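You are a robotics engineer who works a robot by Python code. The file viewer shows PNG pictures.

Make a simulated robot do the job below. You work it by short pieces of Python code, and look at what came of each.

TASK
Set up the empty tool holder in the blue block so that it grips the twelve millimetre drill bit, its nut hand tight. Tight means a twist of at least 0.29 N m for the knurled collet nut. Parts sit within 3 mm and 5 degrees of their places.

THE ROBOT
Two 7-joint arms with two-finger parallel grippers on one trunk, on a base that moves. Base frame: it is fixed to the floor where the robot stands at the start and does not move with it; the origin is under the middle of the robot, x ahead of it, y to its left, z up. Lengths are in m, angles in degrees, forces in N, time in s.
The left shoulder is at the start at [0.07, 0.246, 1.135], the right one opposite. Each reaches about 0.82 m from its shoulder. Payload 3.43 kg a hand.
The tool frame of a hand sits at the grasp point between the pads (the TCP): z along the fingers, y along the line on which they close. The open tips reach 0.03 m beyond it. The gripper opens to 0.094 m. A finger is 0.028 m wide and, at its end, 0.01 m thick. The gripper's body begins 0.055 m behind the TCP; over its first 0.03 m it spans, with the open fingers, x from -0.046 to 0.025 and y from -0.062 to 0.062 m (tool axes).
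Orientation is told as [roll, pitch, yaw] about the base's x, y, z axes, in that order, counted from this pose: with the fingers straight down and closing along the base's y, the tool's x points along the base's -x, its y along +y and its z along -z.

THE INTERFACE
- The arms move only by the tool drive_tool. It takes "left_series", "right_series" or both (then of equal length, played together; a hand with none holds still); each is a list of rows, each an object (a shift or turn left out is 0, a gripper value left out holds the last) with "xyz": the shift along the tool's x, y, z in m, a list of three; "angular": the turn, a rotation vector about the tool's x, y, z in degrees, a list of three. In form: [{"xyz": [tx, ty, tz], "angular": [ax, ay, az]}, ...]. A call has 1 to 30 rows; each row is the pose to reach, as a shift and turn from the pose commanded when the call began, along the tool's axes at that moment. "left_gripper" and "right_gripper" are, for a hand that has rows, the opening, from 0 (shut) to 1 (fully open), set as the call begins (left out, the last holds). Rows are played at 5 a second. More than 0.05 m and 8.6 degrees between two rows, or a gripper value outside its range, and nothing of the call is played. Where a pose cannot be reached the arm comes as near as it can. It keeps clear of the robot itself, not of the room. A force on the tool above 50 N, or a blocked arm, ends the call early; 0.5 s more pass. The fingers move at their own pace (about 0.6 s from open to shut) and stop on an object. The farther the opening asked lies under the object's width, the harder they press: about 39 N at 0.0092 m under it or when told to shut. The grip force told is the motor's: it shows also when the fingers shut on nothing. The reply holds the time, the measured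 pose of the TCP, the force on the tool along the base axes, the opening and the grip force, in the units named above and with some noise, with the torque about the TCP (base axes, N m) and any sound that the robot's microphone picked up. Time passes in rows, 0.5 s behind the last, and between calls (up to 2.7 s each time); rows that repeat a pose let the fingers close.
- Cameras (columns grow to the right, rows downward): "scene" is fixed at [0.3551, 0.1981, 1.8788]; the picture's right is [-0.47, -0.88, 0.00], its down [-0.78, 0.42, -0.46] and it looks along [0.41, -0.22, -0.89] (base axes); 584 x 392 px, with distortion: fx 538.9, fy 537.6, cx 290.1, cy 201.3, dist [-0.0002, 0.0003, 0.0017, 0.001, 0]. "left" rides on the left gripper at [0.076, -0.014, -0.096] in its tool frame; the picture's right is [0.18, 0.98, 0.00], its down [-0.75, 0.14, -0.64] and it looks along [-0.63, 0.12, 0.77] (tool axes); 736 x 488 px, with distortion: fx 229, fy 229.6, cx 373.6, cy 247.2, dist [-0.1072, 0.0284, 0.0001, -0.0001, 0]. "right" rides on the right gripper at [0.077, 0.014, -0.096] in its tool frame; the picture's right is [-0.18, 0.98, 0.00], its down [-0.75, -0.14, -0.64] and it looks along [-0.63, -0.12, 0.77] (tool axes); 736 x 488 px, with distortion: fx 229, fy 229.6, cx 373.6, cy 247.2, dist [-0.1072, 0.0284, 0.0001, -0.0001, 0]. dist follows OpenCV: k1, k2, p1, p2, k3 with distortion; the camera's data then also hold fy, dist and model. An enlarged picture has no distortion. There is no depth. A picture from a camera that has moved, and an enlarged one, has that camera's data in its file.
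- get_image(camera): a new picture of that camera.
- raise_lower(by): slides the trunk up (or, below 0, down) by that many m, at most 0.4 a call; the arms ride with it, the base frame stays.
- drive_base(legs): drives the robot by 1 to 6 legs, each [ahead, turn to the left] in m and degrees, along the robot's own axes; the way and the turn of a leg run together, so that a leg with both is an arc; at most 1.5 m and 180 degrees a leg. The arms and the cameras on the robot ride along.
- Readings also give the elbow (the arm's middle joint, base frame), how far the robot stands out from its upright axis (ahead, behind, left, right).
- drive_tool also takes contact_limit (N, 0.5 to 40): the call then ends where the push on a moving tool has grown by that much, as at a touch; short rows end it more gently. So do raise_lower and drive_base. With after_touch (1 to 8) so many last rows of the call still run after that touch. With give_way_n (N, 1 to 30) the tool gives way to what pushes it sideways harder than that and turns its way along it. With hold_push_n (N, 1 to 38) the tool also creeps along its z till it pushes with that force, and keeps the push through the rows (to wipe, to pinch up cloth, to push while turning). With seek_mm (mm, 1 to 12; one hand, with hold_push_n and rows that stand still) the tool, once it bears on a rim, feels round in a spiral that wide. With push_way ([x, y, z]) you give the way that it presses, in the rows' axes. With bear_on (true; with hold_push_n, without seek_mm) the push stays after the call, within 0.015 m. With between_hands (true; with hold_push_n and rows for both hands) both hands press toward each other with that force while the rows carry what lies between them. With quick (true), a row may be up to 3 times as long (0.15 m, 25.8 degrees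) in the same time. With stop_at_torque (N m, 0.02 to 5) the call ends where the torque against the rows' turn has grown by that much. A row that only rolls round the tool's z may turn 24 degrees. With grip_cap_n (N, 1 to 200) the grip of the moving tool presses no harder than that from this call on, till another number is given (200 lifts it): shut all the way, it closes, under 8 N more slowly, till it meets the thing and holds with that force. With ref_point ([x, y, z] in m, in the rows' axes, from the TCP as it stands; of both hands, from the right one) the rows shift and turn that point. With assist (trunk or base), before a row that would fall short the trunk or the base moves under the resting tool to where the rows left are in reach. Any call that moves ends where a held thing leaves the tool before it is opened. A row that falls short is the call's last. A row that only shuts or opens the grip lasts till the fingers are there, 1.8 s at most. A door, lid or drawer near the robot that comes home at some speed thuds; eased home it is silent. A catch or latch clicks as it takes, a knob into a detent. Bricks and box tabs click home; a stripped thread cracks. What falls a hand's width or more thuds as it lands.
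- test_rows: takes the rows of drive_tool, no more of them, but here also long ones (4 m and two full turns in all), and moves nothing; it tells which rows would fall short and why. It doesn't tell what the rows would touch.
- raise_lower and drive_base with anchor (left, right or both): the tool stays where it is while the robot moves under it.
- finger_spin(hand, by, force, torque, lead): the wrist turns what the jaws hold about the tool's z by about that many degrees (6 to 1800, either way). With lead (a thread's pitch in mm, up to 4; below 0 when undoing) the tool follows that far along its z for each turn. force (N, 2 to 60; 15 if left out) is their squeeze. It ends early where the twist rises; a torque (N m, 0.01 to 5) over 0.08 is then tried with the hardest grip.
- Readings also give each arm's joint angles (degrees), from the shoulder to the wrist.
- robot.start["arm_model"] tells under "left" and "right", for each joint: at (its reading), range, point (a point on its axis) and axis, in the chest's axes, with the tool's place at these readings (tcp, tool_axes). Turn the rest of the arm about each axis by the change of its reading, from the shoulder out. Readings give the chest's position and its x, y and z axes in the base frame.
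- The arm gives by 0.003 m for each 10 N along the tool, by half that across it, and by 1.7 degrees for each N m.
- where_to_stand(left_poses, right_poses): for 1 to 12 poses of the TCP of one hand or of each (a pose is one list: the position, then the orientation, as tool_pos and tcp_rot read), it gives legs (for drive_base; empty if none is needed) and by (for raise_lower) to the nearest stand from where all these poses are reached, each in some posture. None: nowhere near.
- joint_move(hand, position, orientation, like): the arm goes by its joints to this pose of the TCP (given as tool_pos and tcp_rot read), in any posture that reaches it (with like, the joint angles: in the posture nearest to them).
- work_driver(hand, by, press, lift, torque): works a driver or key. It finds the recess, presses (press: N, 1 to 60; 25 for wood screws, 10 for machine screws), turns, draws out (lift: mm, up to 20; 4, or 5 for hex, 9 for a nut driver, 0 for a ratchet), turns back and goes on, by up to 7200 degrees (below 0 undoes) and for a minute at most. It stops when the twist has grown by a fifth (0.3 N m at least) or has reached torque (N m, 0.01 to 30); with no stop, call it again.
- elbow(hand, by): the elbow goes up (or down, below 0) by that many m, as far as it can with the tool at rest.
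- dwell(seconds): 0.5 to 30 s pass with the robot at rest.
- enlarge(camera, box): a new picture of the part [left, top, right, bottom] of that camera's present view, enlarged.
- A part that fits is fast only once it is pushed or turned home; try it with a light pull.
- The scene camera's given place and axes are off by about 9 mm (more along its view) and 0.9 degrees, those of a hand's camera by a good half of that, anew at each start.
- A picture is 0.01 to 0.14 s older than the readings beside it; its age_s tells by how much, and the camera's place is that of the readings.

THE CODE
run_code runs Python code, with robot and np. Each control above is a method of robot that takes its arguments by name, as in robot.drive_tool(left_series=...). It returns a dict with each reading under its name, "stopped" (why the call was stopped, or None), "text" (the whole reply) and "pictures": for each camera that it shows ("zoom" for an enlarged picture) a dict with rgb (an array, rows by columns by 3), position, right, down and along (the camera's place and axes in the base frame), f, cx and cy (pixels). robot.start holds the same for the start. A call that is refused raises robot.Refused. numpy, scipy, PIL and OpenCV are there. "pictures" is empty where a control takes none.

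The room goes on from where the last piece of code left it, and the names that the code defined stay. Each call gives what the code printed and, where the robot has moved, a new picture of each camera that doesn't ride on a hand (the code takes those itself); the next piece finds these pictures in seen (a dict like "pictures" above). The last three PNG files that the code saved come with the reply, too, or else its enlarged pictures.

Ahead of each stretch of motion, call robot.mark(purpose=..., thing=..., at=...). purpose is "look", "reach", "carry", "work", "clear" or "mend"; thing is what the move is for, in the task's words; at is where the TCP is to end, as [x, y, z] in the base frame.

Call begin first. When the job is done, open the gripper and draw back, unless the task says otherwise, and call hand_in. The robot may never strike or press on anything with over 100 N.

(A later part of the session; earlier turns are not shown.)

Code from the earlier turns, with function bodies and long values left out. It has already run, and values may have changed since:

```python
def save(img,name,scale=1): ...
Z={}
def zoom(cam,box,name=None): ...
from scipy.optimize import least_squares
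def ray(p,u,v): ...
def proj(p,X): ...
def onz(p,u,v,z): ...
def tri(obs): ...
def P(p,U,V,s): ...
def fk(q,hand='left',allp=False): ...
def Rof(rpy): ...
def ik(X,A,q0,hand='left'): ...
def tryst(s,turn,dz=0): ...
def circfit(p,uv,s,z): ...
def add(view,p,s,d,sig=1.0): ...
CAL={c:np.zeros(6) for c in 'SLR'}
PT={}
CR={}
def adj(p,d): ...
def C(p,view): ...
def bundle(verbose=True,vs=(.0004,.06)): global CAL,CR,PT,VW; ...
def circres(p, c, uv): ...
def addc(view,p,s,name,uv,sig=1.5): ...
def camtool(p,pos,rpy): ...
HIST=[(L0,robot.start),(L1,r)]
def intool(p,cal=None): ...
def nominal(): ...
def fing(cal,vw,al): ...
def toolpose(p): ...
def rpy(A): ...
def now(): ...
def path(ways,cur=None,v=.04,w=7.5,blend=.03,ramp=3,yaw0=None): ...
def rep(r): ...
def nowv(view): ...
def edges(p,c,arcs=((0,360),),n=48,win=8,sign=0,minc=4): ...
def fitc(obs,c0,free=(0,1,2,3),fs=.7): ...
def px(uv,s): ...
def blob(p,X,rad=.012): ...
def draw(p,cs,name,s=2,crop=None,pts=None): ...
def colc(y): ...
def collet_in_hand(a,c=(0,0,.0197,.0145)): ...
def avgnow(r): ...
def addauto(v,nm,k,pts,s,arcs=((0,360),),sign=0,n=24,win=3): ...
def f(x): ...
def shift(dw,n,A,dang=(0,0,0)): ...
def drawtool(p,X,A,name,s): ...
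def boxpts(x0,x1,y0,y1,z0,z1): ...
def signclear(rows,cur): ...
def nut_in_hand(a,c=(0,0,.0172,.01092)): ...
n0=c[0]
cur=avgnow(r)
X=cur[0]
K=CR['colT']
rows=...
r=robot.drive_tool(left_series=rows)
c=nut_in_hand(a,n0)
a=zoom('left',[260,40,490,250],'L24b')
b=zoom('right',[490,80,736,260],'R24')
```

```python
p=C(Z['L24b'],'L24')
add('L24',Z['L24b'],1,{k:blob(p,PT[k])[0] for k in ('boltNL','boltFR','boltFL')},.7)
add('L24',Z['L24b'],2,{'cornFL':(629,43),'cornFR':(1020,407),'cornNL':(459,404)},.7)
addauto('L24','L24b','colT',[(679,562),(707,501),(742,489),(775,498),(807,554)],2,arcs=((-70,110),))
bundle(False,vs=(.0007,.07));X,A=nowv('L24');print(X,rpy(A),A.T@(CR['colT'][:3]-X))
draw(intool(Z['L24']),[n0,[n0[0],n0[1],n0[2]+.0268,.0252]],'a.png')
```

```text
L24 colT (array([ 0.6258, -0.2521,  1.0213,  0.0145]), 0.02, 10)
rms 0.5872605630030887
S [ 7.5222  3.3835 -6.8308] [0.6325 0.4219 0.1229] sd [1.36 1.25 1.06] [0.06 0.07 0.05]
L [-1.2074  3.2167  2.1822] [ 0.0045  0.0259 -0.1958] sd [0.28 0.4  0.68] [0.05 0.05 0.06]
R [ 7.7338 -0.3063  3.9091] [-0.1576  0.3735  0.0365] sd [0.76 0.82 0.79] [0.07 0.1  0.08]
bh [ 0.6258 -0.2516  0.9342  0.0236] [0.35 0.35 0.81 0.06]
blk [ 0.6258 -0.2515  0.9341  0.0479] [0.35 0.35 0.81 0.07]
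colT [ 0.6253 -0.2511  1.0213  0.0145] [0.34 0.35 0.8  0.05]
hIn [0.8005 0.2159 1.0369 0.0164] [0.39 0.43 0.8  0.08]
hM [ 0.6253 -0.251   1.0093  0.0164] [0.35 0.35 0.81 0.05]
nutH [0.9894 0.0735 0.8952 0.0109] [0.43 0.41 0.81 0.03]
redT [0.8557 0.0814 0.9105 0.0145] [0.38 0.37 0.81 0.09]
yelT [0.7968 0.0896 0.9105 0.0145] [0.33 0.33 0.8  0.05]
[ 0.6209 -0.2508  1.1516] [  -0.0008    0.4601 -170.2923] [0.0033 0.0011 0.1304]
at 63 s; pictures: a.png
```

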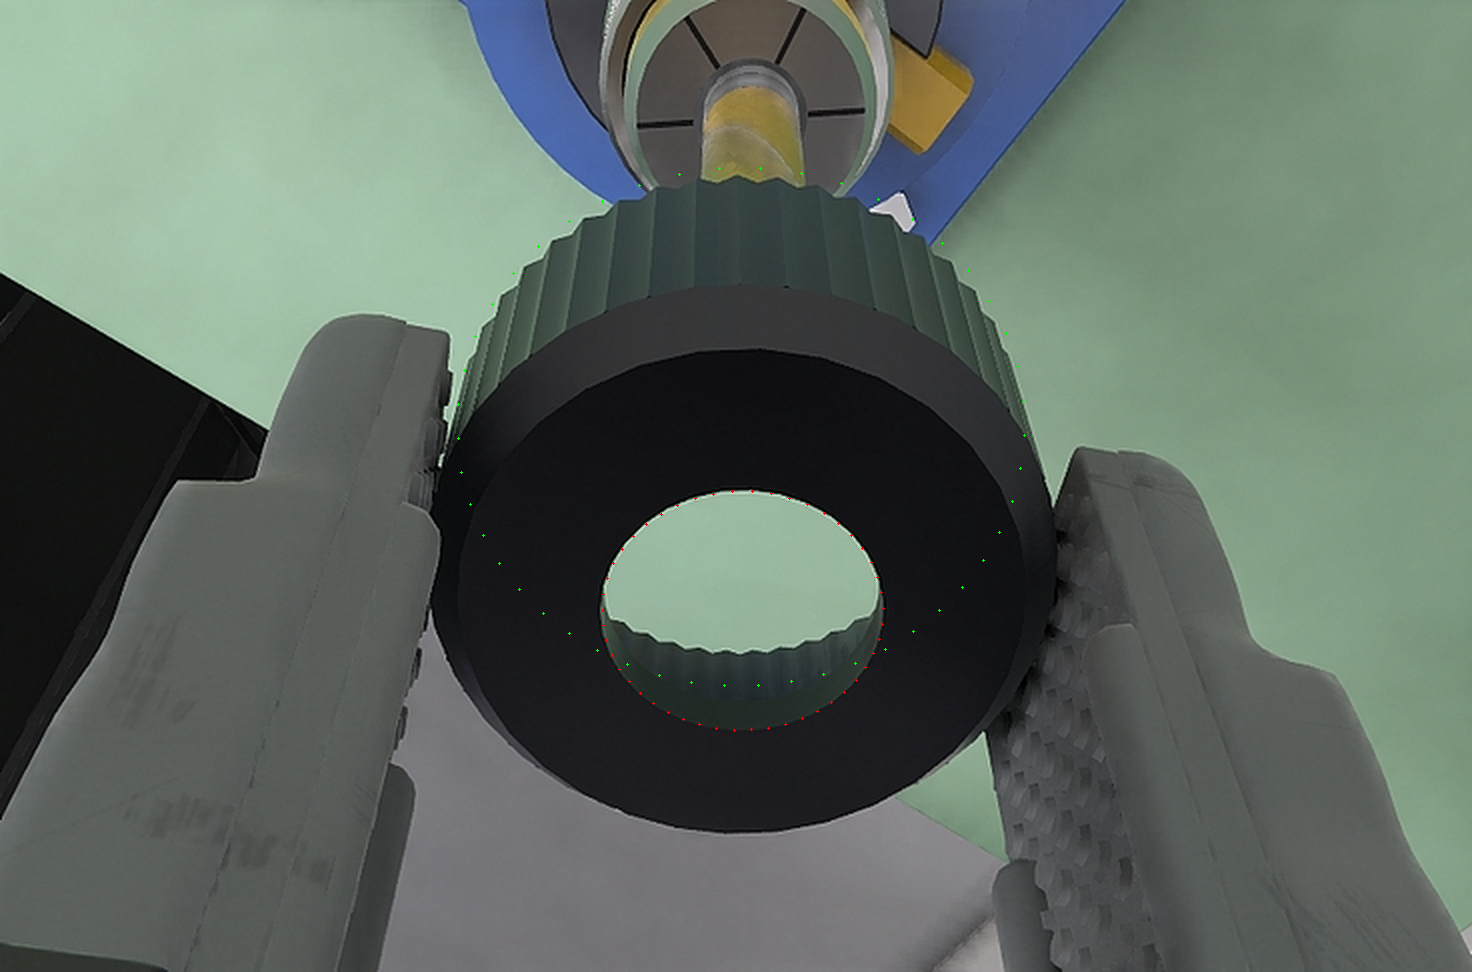

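```python
K=CR['colT'];tg=K[:3]-Rof([0,0,190])@np.array([.001,0,0]);cur=nowv('L24')
rows=path([[tg[0],tg[1],1.125,189.8],[tg[0],tg[1],1.057,189.8]],cur=cur,v=.018,ramp=2,blend=.01,yaw0=190)
r=robot.drive_tool(left_series=rows);rep(r)
a=zoom('left',[250,20,500,270],'L25');HIST.append((a,r));b=zoom('right',[490,80,720,235],'R25');c2=zoom('scene',[385,170,482,235],'S25')
save(a['rgb'],'a.png',2);save(b['rgb'],'b.png',2);save(c2['rgb'],'c.png',2.5)
```

```text
stopped: None
time: 65.2
left_tool_pos: [0.6238, -0.2526, 1.056]
left_tcp_rot: [0.0, -0.3, -170.2]
left_ft_force: [-0.6, 0.1, -1.8]
left_moment: [0.0, 0.01, 0.0]
left_width: 0.0494
left_gripper_force: 23.1
left_joint angles: [91.2, 49.8, 107.6, 121.4, 51.8, 133.0, 77.0]
left_elbow: [0.7377, 0.0513, 1.1491]
left joints allow a turn about the tool's z of: [260.0, -110.0]
chest position: [0.2294, -0.0895, 1.1391]
cam-based [ 0.6231 -0.2521  1.056 ] [   0.1288   -0.2346 -170.1366]
at 65 s; pictures: scene, a.png, b.png, c.png
```

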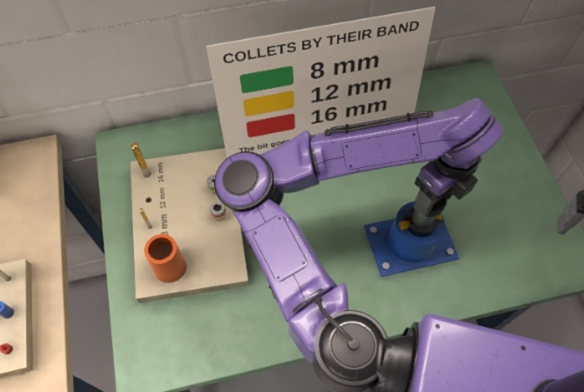

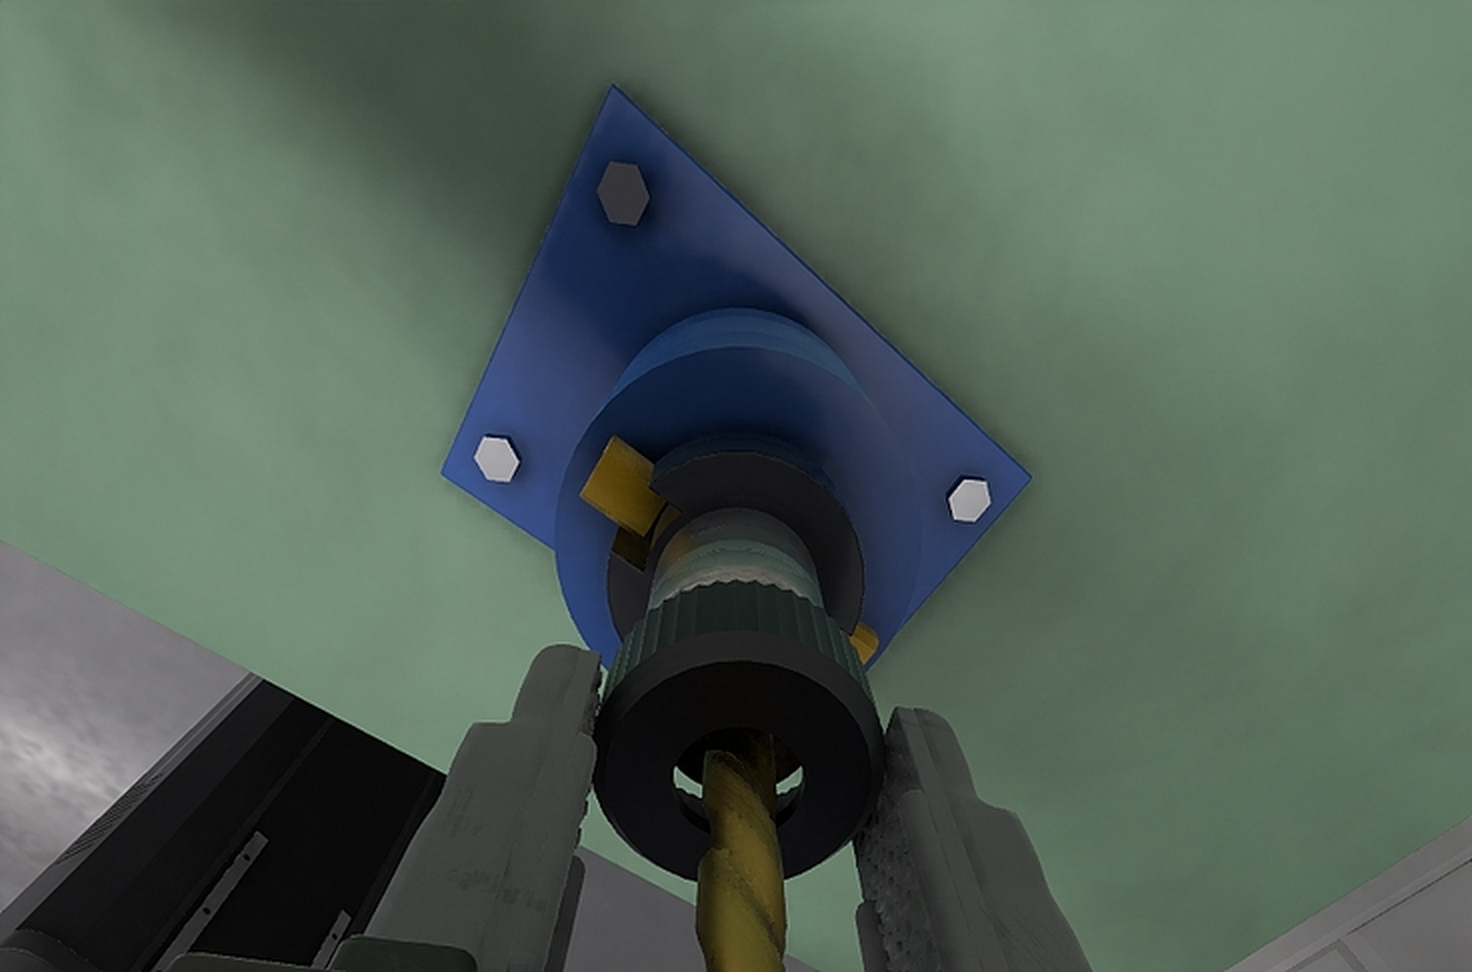

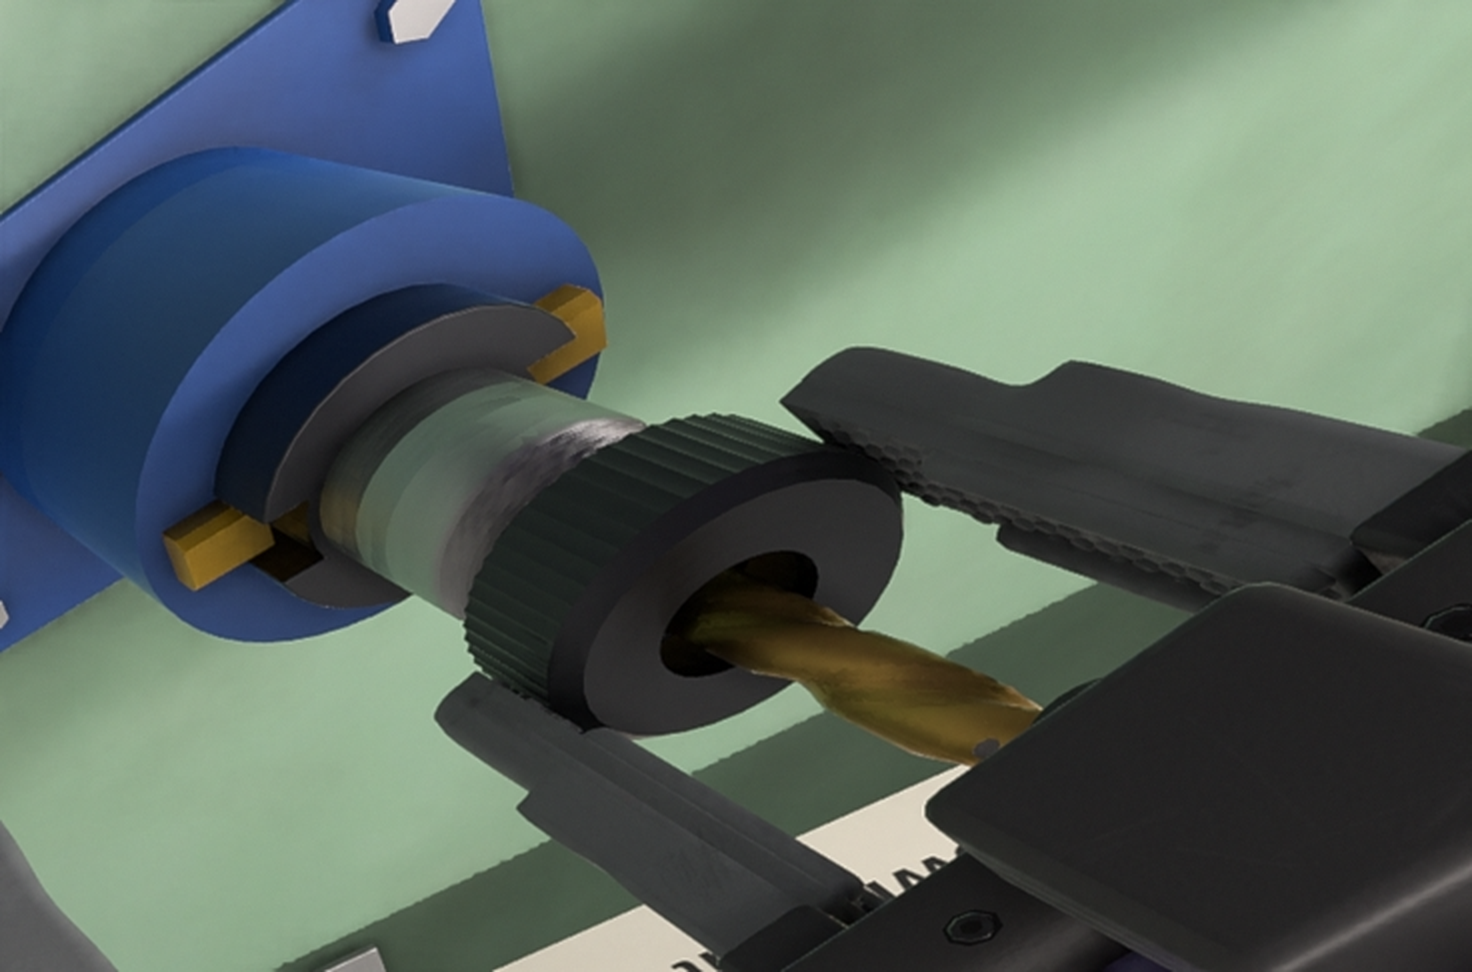

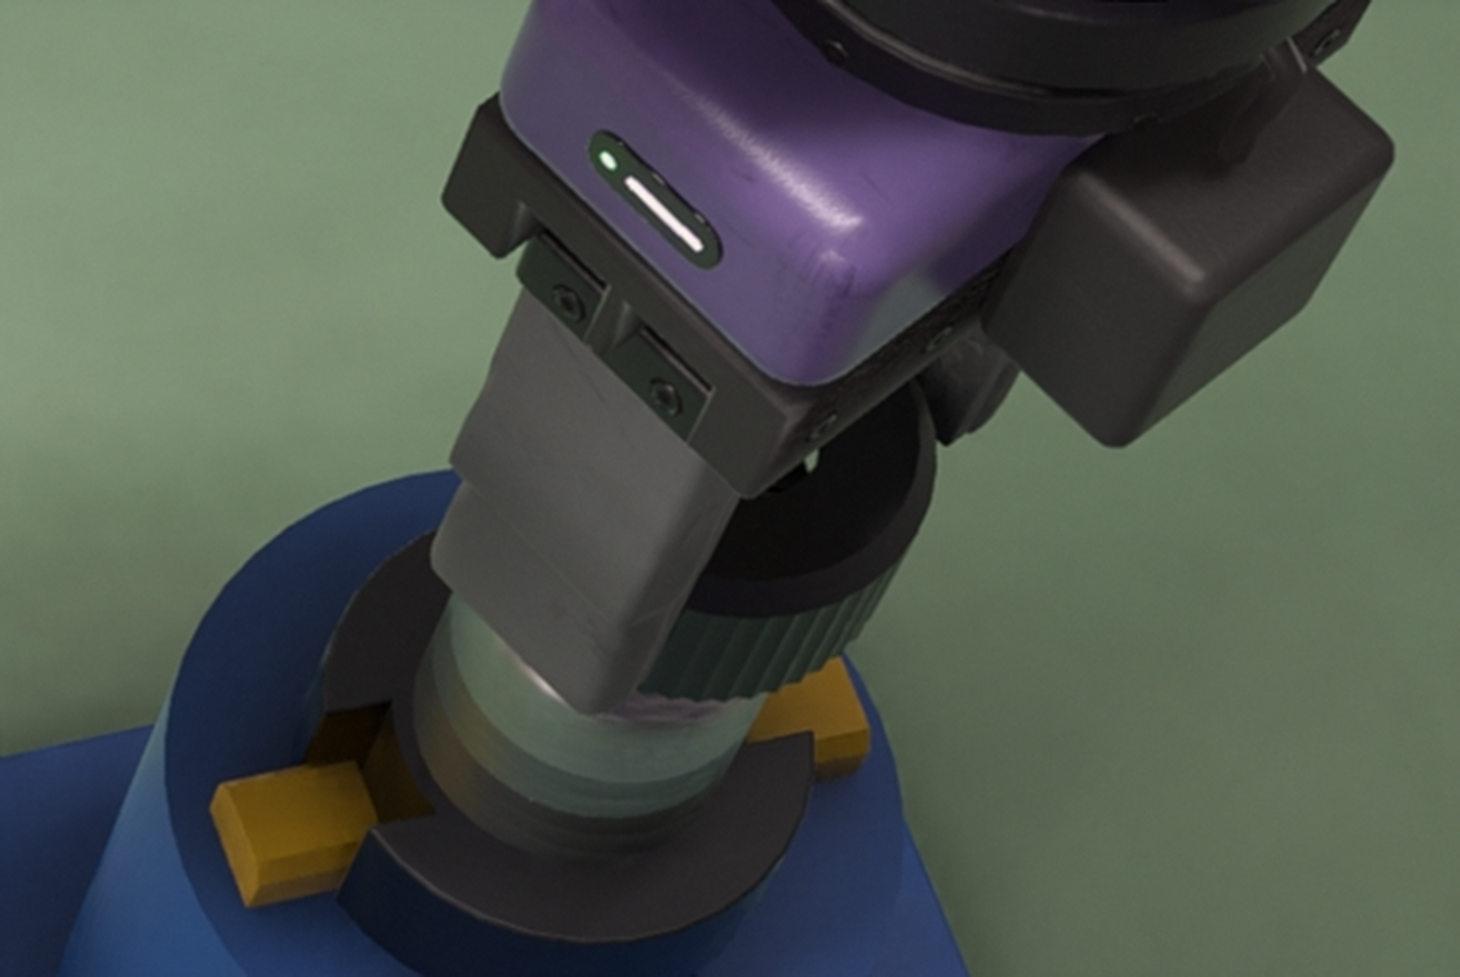

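```python
def locate(pic,cam,verbose=False):
    d=np.zeros(6);base=CAL[cam]
    for win in (7,3):
        p=adj(pic,base+d);pts=[]
        for k in ('boltNL','boltNR','boltFL','boltFR'):
            try:
                b=blob(p,PT[k])
                if b is not None and np.linalg.norm(b[0]-b[1])<win: pts.append((PT[k],b[0]))
            except Exception: pass
        v=p['position']-CR['blk'][:3];az=np.degrees(np.arctan2(v[1],v[0]))
        e_=edges(p,CR['blk'],((az-95,az+95),),n=60,win=win,minc=1.5)
        def f(x):
            q=adj(pic,base+x)
            return np.concatenate([(proj(q,X)[0]-u)/.4 for X,u in pts]+[circres(q,CR['blk'],e_)/.7,x/np.r_[[.0008]*3,[np.radians(.07)]*3]])
        s=least_squares(f,d,x_scale=.001,loss='soft_l1');d=s.x
    if verbose: print(len(pts),len(e_),np.median(np.abs(s.fun)),d[:3]*1000,np.degrees(d[3:]))
    return d
d=locate(Z['L25'],'L',True);X,A=toolpose(adj(Z['L25'],d));print(X,rpy(A),'nut top',X+A@n0[:3],'axis',CR['hM'])
def nutR(pic,c0):
    p=adj(pic,CAL['R']+locate(pic,'R'));c=np.array(c0,float);c[3]=CR['nutH'][3]
    for win in (6,3): c,e_,n=fitc([(p,edges(p,c,((100,300),),win=win,sign=1,minc=2))],c,(0,1,2))
    return p,c,e_,n
p,*c=nutR(Z['R25'],np.r_[X+A@n0[:3],0]);print(c)
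```

```text
4 27 0.19588476560792933 [-0.0698 -0.3292 -0.2541] [ 0.0119 -0.0453 -0.0125]
[ 0.6235 -0.2517  1.056 ] [   0.0847   -0.2308 -170.1561] nut top [ 0.6244 -0.2516  1.0392] axis [ 0.6253 -0.251   1.0093  0.0164]
[array([ 0.6252, -0.2512,  1.0384,  0.0109]), 0.04, 26]
at 65 s; pictures: none, as the robot has not moved
```

```python
rows=[{'xyz':(A.T@np.array([.0005,.0004,-z])).tolist(),'angular':(A.T@np.array([0,.15,0])).tolist()} for z in np.arange(.0015,.0136,.0015)]
r=robot.drive_tool(left_series=rows,contact_limit=5);rep(r)
def state(tag,c0=None):
    a=zoom('left',[250,20,500,270],'L'+tag);b=zoom('right',[490,80,720,235],'R'+tag);c=zoom('left',[285,140,465,305],'Ln'+tag)
    d=locate(a,'L',True);X,A=toolpose(adj(a,d));print('tool',X,rpy(A),'axis in tool',A.T@(np.r_[CR['hM'][:2],X[2]-.024]-X))
    save(c['rgb'],'a.png',2);save(b['rgb'],'b.png',2);return X,A
X,A=state('26');print(nutR(Z['R26'],np.r_[X+A@n0[:3],0])[1:])
```

```text
stopped: stopped in row 7 (left hand): the force on the tool changed by as much as was asked; the commanded pose now lies on the row's line, as far along as the tool got
time: 67.1
left_tool_pos: [0.6239, -0.2515, 1.0498]
left_tcp_rot: [0.3, -0.2, -170.1]
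left_ft_force: [-0.3, 0.1, -3.5]
left_moment: [-0.13, -0.01, 0.03]
left_width: 0.0494
left_gripper_force: 22.9
left_joint angles: [88.3, 50.0, 109.3, 122.0, 49.5, 133.6, 76.6]
left_elbow: [0.7396, 0.0505, 1.1466]
left joints allow a turn about the tool's z of: [260.0, -120.0]
chest position: [0.2291, -0.0903, 1.1402]
stopped in row 7 (left hand): the force on the tool changed by as much as was asked; the commanded pose now lies on the row's line, as far along as the tool got
cam-based [ 0.6245 -0.2514  1.0502] [   0.1946   -0.1706 -170.1759]
3 27 0.1671271607602165 [-0.0453 -0.0317  0.1214] [-0.037   0.004   0.0028]
tool [ 0.6244 -0.2514  1.0501] [   0.2062   -0.206  -170.1756] axis in tool [ 0.001  -0.0003  0.024 ]
(array([ 0.6266, -0.2506,  1.0316,  0.0109]), 0.01, 26)
at 67 s; pictures: scene, a.png, b.png
```

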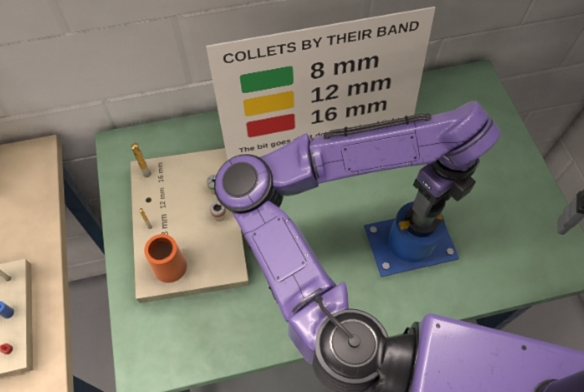

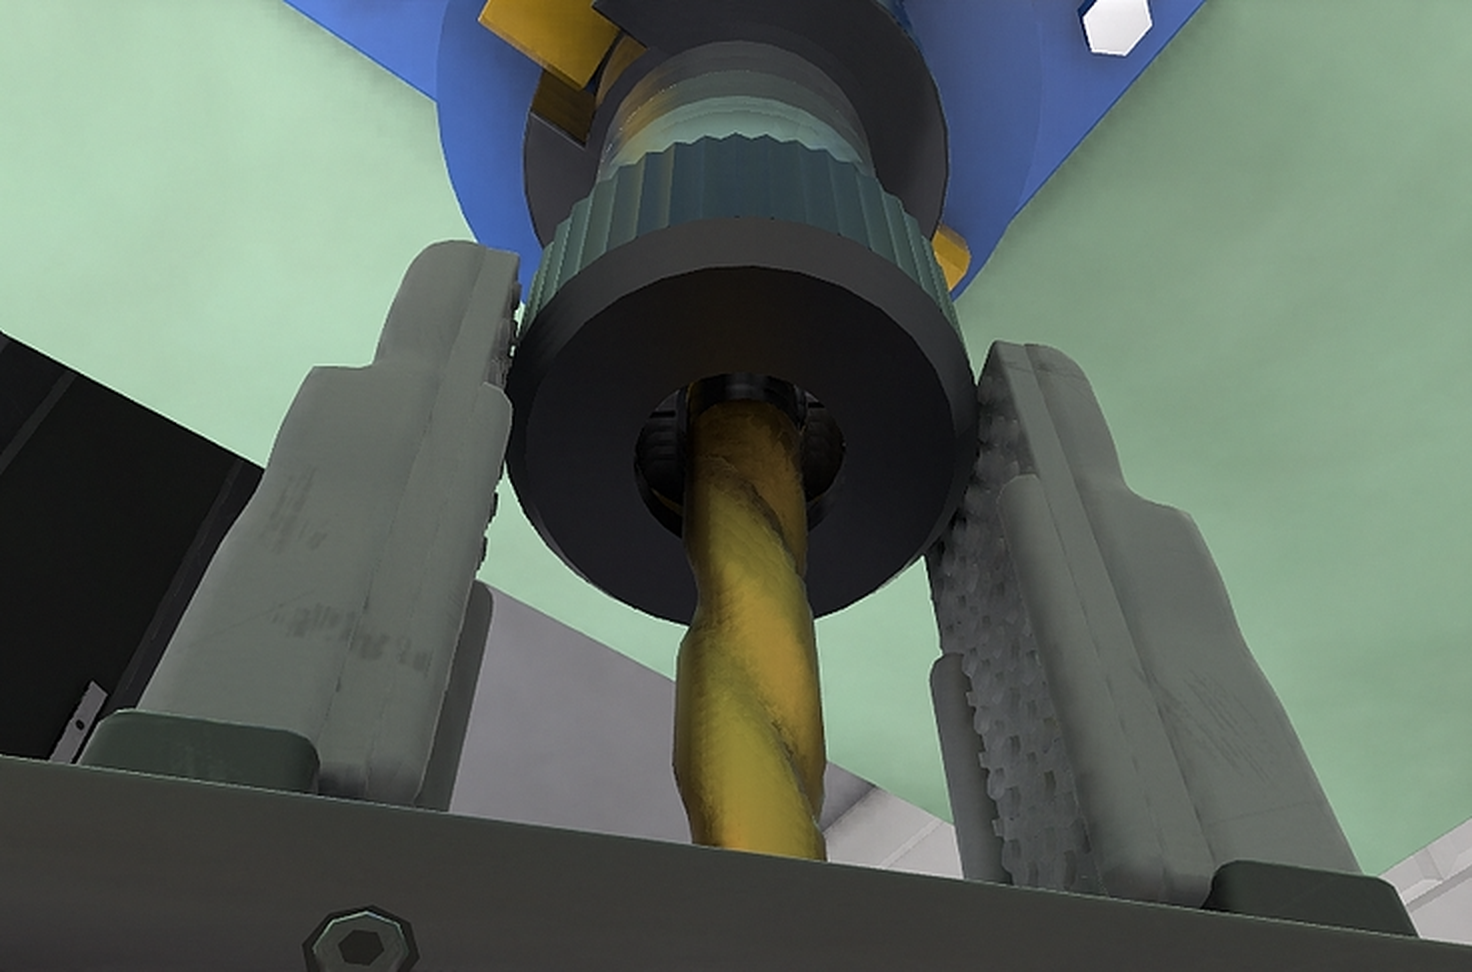

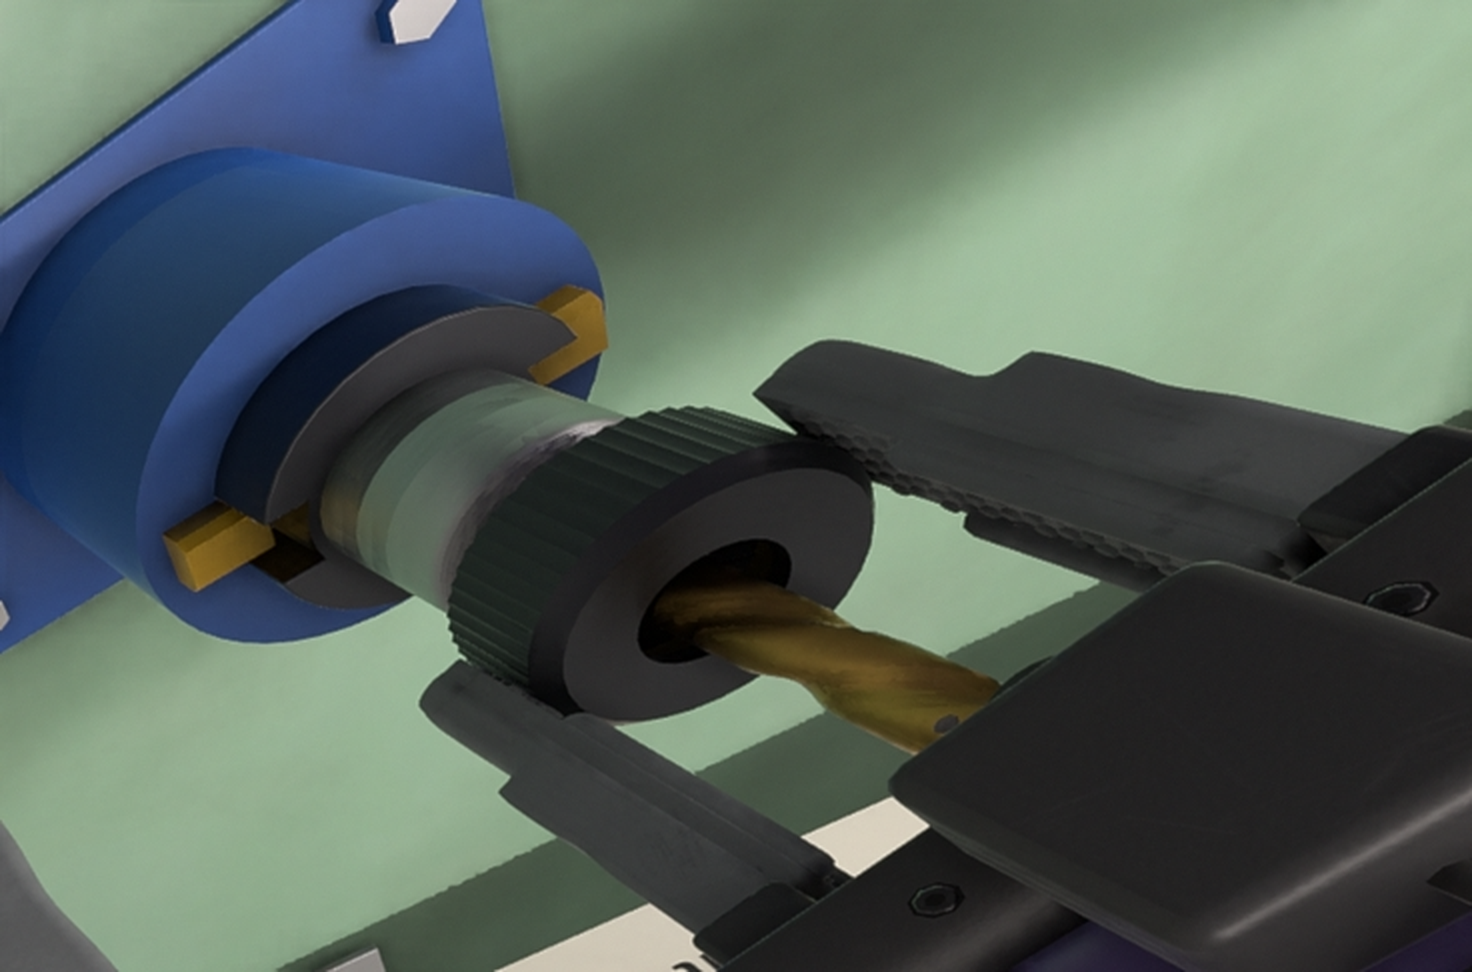

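```python
robot.mark(purpose='work',thing='knurled collet nut',at=[K[0],K[1],1.043])
angs=[6,18]+list(range(36,217,18))+[228,234]
rows=[{'angular':[0,0,a]} for a in angs]
print(robot.test_rows(left_series=rows)['text'])
try:
    r=robot.drive_tool(left_series=rows,ref_point=[.001,-.0002,0],hold_push_n=3,stop_at_torque=.25);rep(r)
    X,A=state('27');print(nutR(Z['R27'],np.r_[X+A@n0[:3],0])[1:])
except robot.Refused as e: print(e)
```

```text
every row is in reach
stopped: None
time: 70.6
left_tool_pos: [0.6258, -0.2518, 1.0488]
left_tcp_rot: [0.1, 0.3, -44.1]
left_ft_force: [1.9, -2.0, 0.1]
left_moment: [0.19, -0.18, 0.08]
left_width: 0.0494
left_gripper_force: 22.7
left_joint angles: [115.4, 51.3, 80.6, 121.5, 73.1, 111.0, -148.1]
left_elbow: [0.7277, 0.0648, 1.2239]
left joints allow a turn about the tool's z of: [20.0, -350.0]
chest position: [0.2293, -0.0908, 1.1403]
cam-based [ 0.6268 -0.2512  1.0494] [  0.1266   0.3338 -44.2178]
3 29 0.32332252097094516 [-0.6723 -0.2616  0.128 ] [ 0.0236  0.0362 -0.1776]
tool [ 0.6263 -0.2516  1.0491] [  0.0384   0.3409 -44.0584] axis in tool [ 0.001  -0.0003  0.024 ]
(array([ 0.6204, -0.2529,  1.0367,  0.0109]), 0.04, 14)
at 71 s; pictures: scene, a.png, b.png
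```

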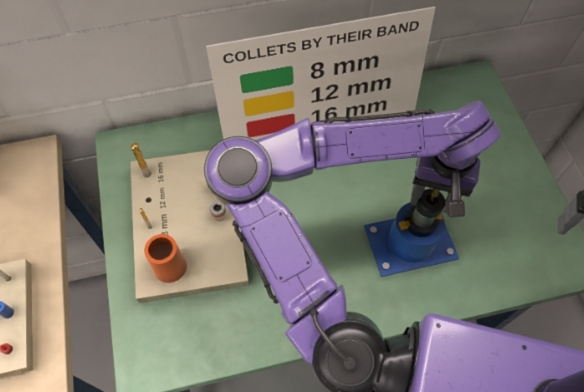

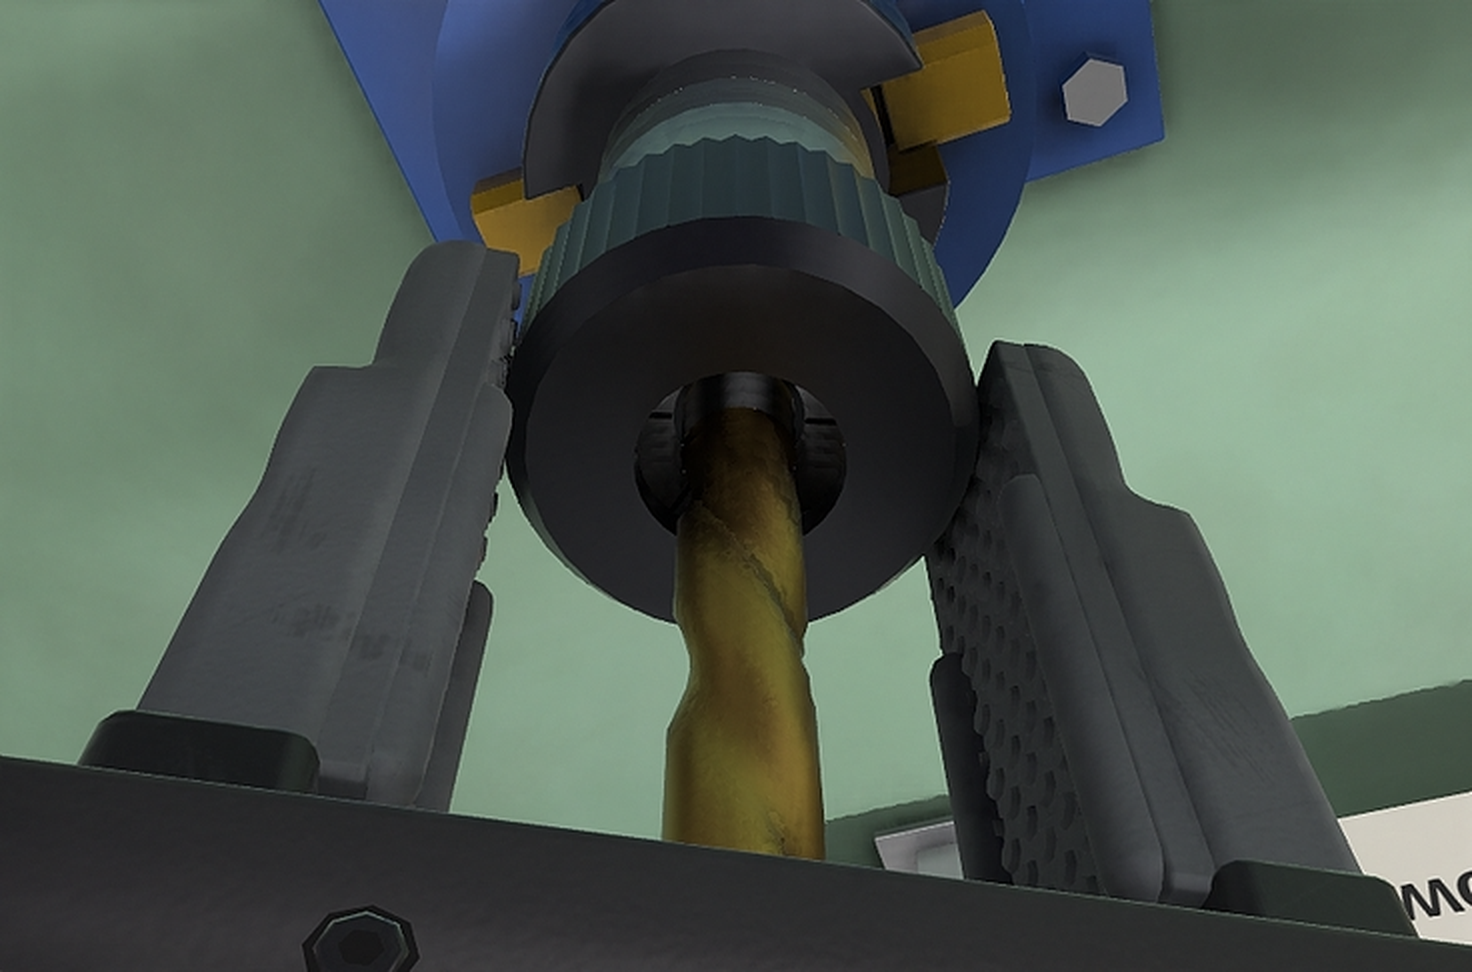

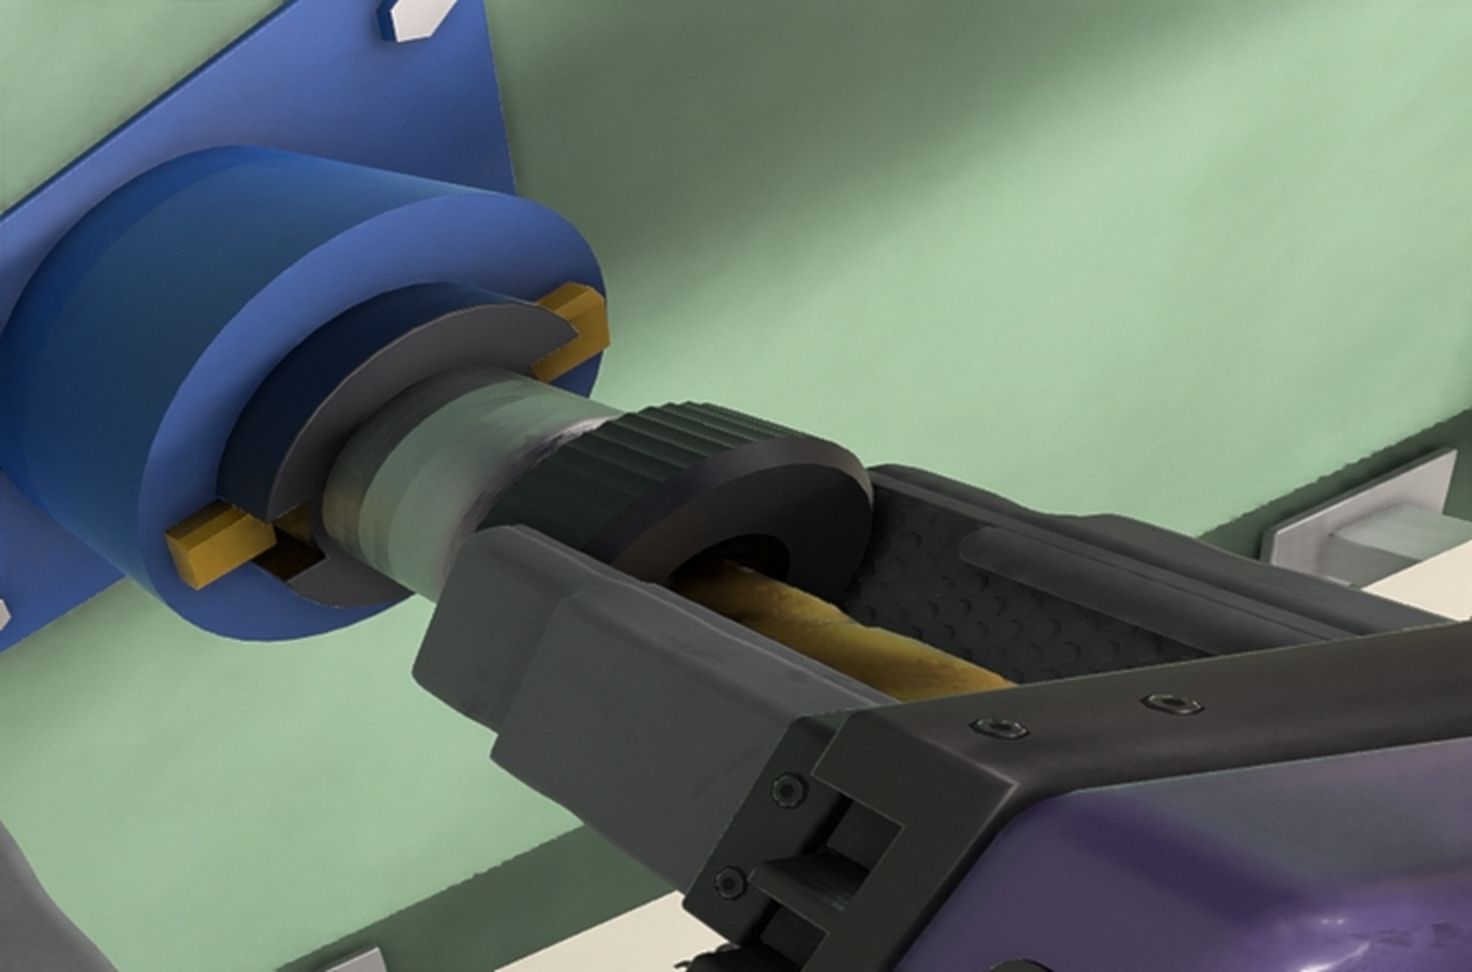

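```python
angs=[0,0,10,32,54,76,98,120,142,164,186,204,212]
rows=[]
for a in angs:
    k=a/212
    rows.append({'xyz':[.0008*k,-.0002*k,-.001*k],'angular':[0,0,-a]})
try:
    print(robot.test_rows(left_series=rows)['text'])
    r=robot.drive_tool(left_series=rows,left_gripper=.63);rep(r)
    X,A=state('28');print(nutR(Z['R28'],np.r_[K[:2],1.032,0])[1:])
except robot.Refused as e: print(e)
```

```text
every row is in reach
stopped: None
time: 73.7
left_tool_pos: [0.626, -0.2506, 1.0484]
left_tcp_rot: [0.1, -0.2, 168.2]
left_ft_force: [-0.4, 0.0, -0.6]
left_moment: [-0.02, -0.01, 0.0]
left_width: 0.0596
left_gripper_force: 0.1
left_joint angles: [98.8, 51.8, 98.0, 121.9, 60.0, 123.3, 60.0]
left_elbow: [0.7396, 0.0603, 1.1792]
left joints allow a turn about the tool's z of: [230.0, -140.0]
chest position: [0.2291, -0.0904, 1.1407]
cam-based [ 0.6262 -0.2522  1.0484] [  0.3205  -0.1698 168.2052]
3 28 0.18667682282566822 [-0.7037  0.1482 -0.0358] [-0.0515 -0.0348 -0.0132]
tool [ 0.626  -0.2514  1.0486] [  0.2954  -0.2269 168.1926] axis in tool [-0.0007 -0.0003  0.024 ]
(array([ 0.6266, -0.2508,  1.0308,  0.0109]), 0.02, 26)
at 74 s; pictures: scene, a.png, b.png
```

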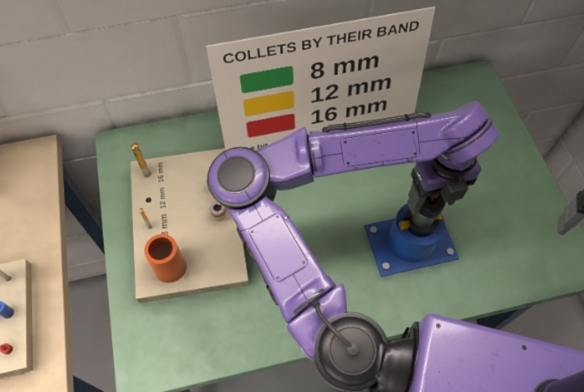

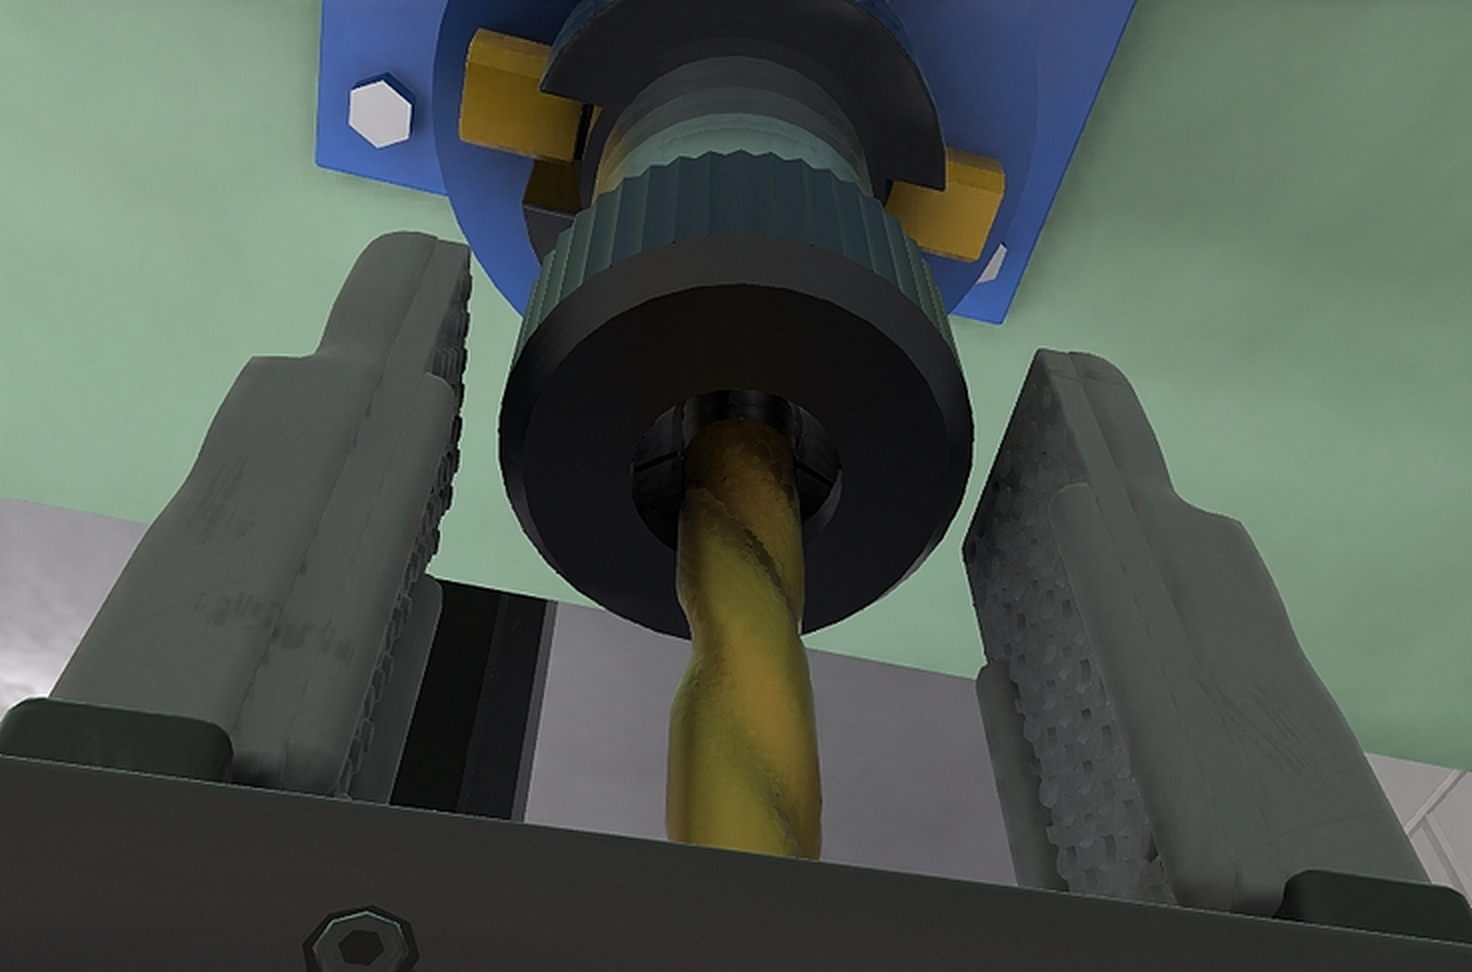

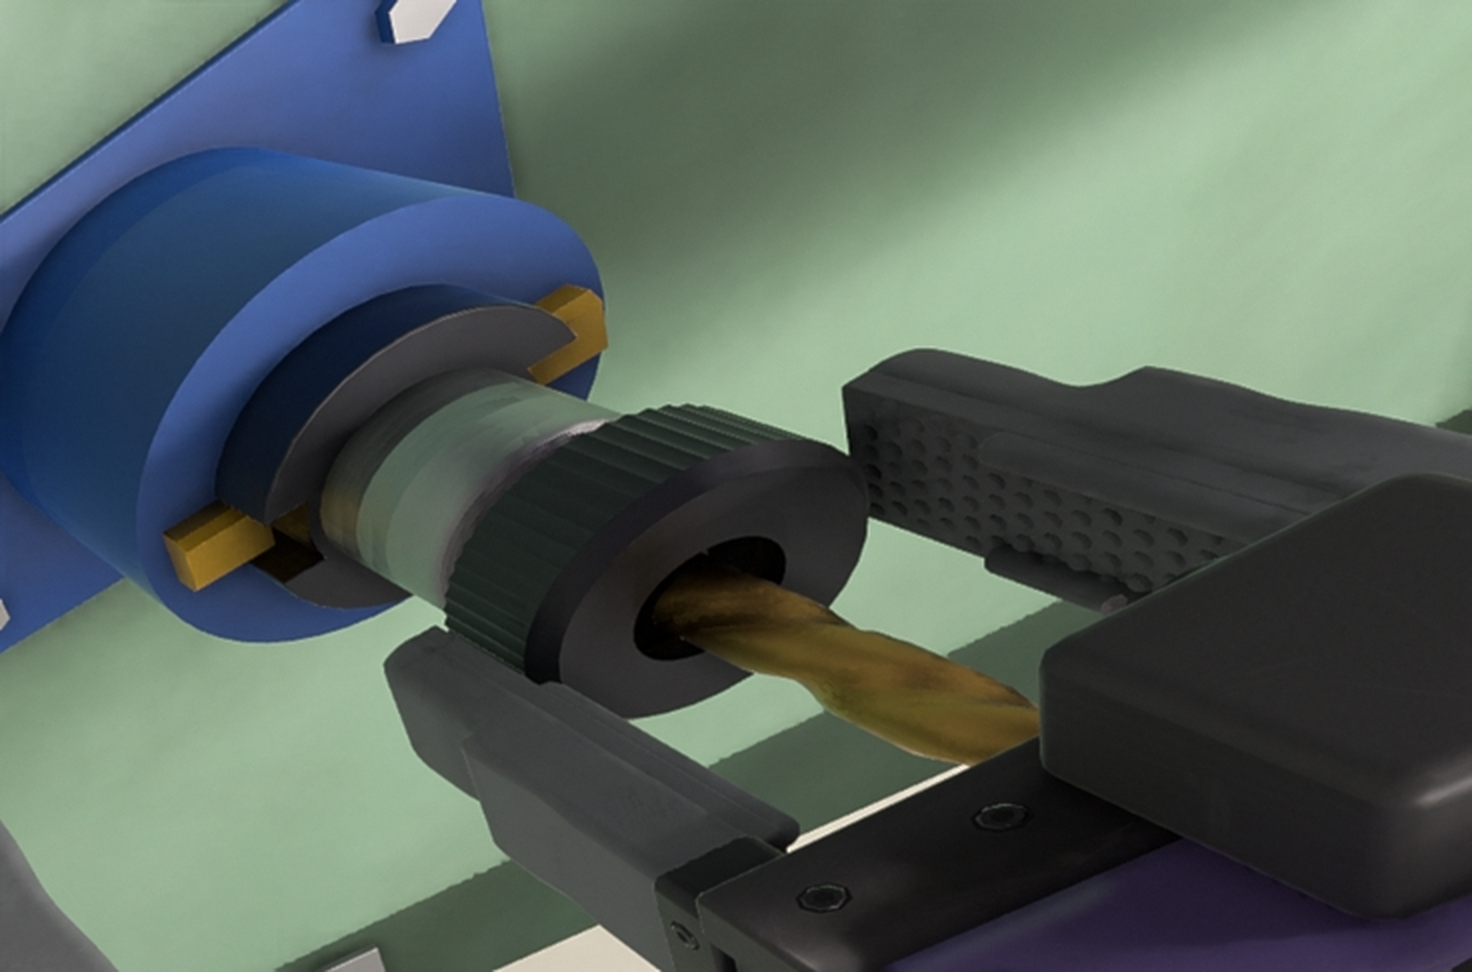

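```python
r=robot.finger_spin(hand='left',by=1800,force=15,torque=0.45,lead=1.4);rep(r)
X,A=state('29')
try: print(nutR(Z['R29'],np.r_[K[:2],X[2]-.0175,0])[1:])
except Exception as e: print(e)
```

```text
stopped: None
time: 132.5
left_tool_pos: [0.6254, -0.2519, 1.0406]
left_tcp_rot: [0.0, 0.7, -42.1]
left_ft_force: [0.9, -0.5, -0.3]
left_mean force: [-0.18, 0.13, -1.14]
left_moment: [0.01, -0.01, 0.03]
left_width: 0.0747
left_gripper_force: 0.0
left_joint angles: [133.8, 46.7, 59.8, 121.9, 88.6, 95.2, -143.2]
left_elbow: [0.6999, 0.0689, 1.2799]
chest position: [0.2291, -0.0905, 1.1407]
fingers rolled: 1470.0
strokes: 9
cam-based [ 0.6254 -0.2531  1.0416] [  0.0925   0.6256 -42.1508]
3 27 0.2803995305586684 [ 1.6862 -1.4236 -0.588 ] [0.0452 0.0471 0.0362]
tool [ 0.625  -0.2508  1.0411] [  0.1425   0.6809 -42.1482] axis in tool [-0.0006 -0.      0.024 ]
(array([ 0.6164, -0.2552,  1.0348,  0.0109]), 0.26, 13)
at 132 s; pictures: scene, a.png, b.png
```

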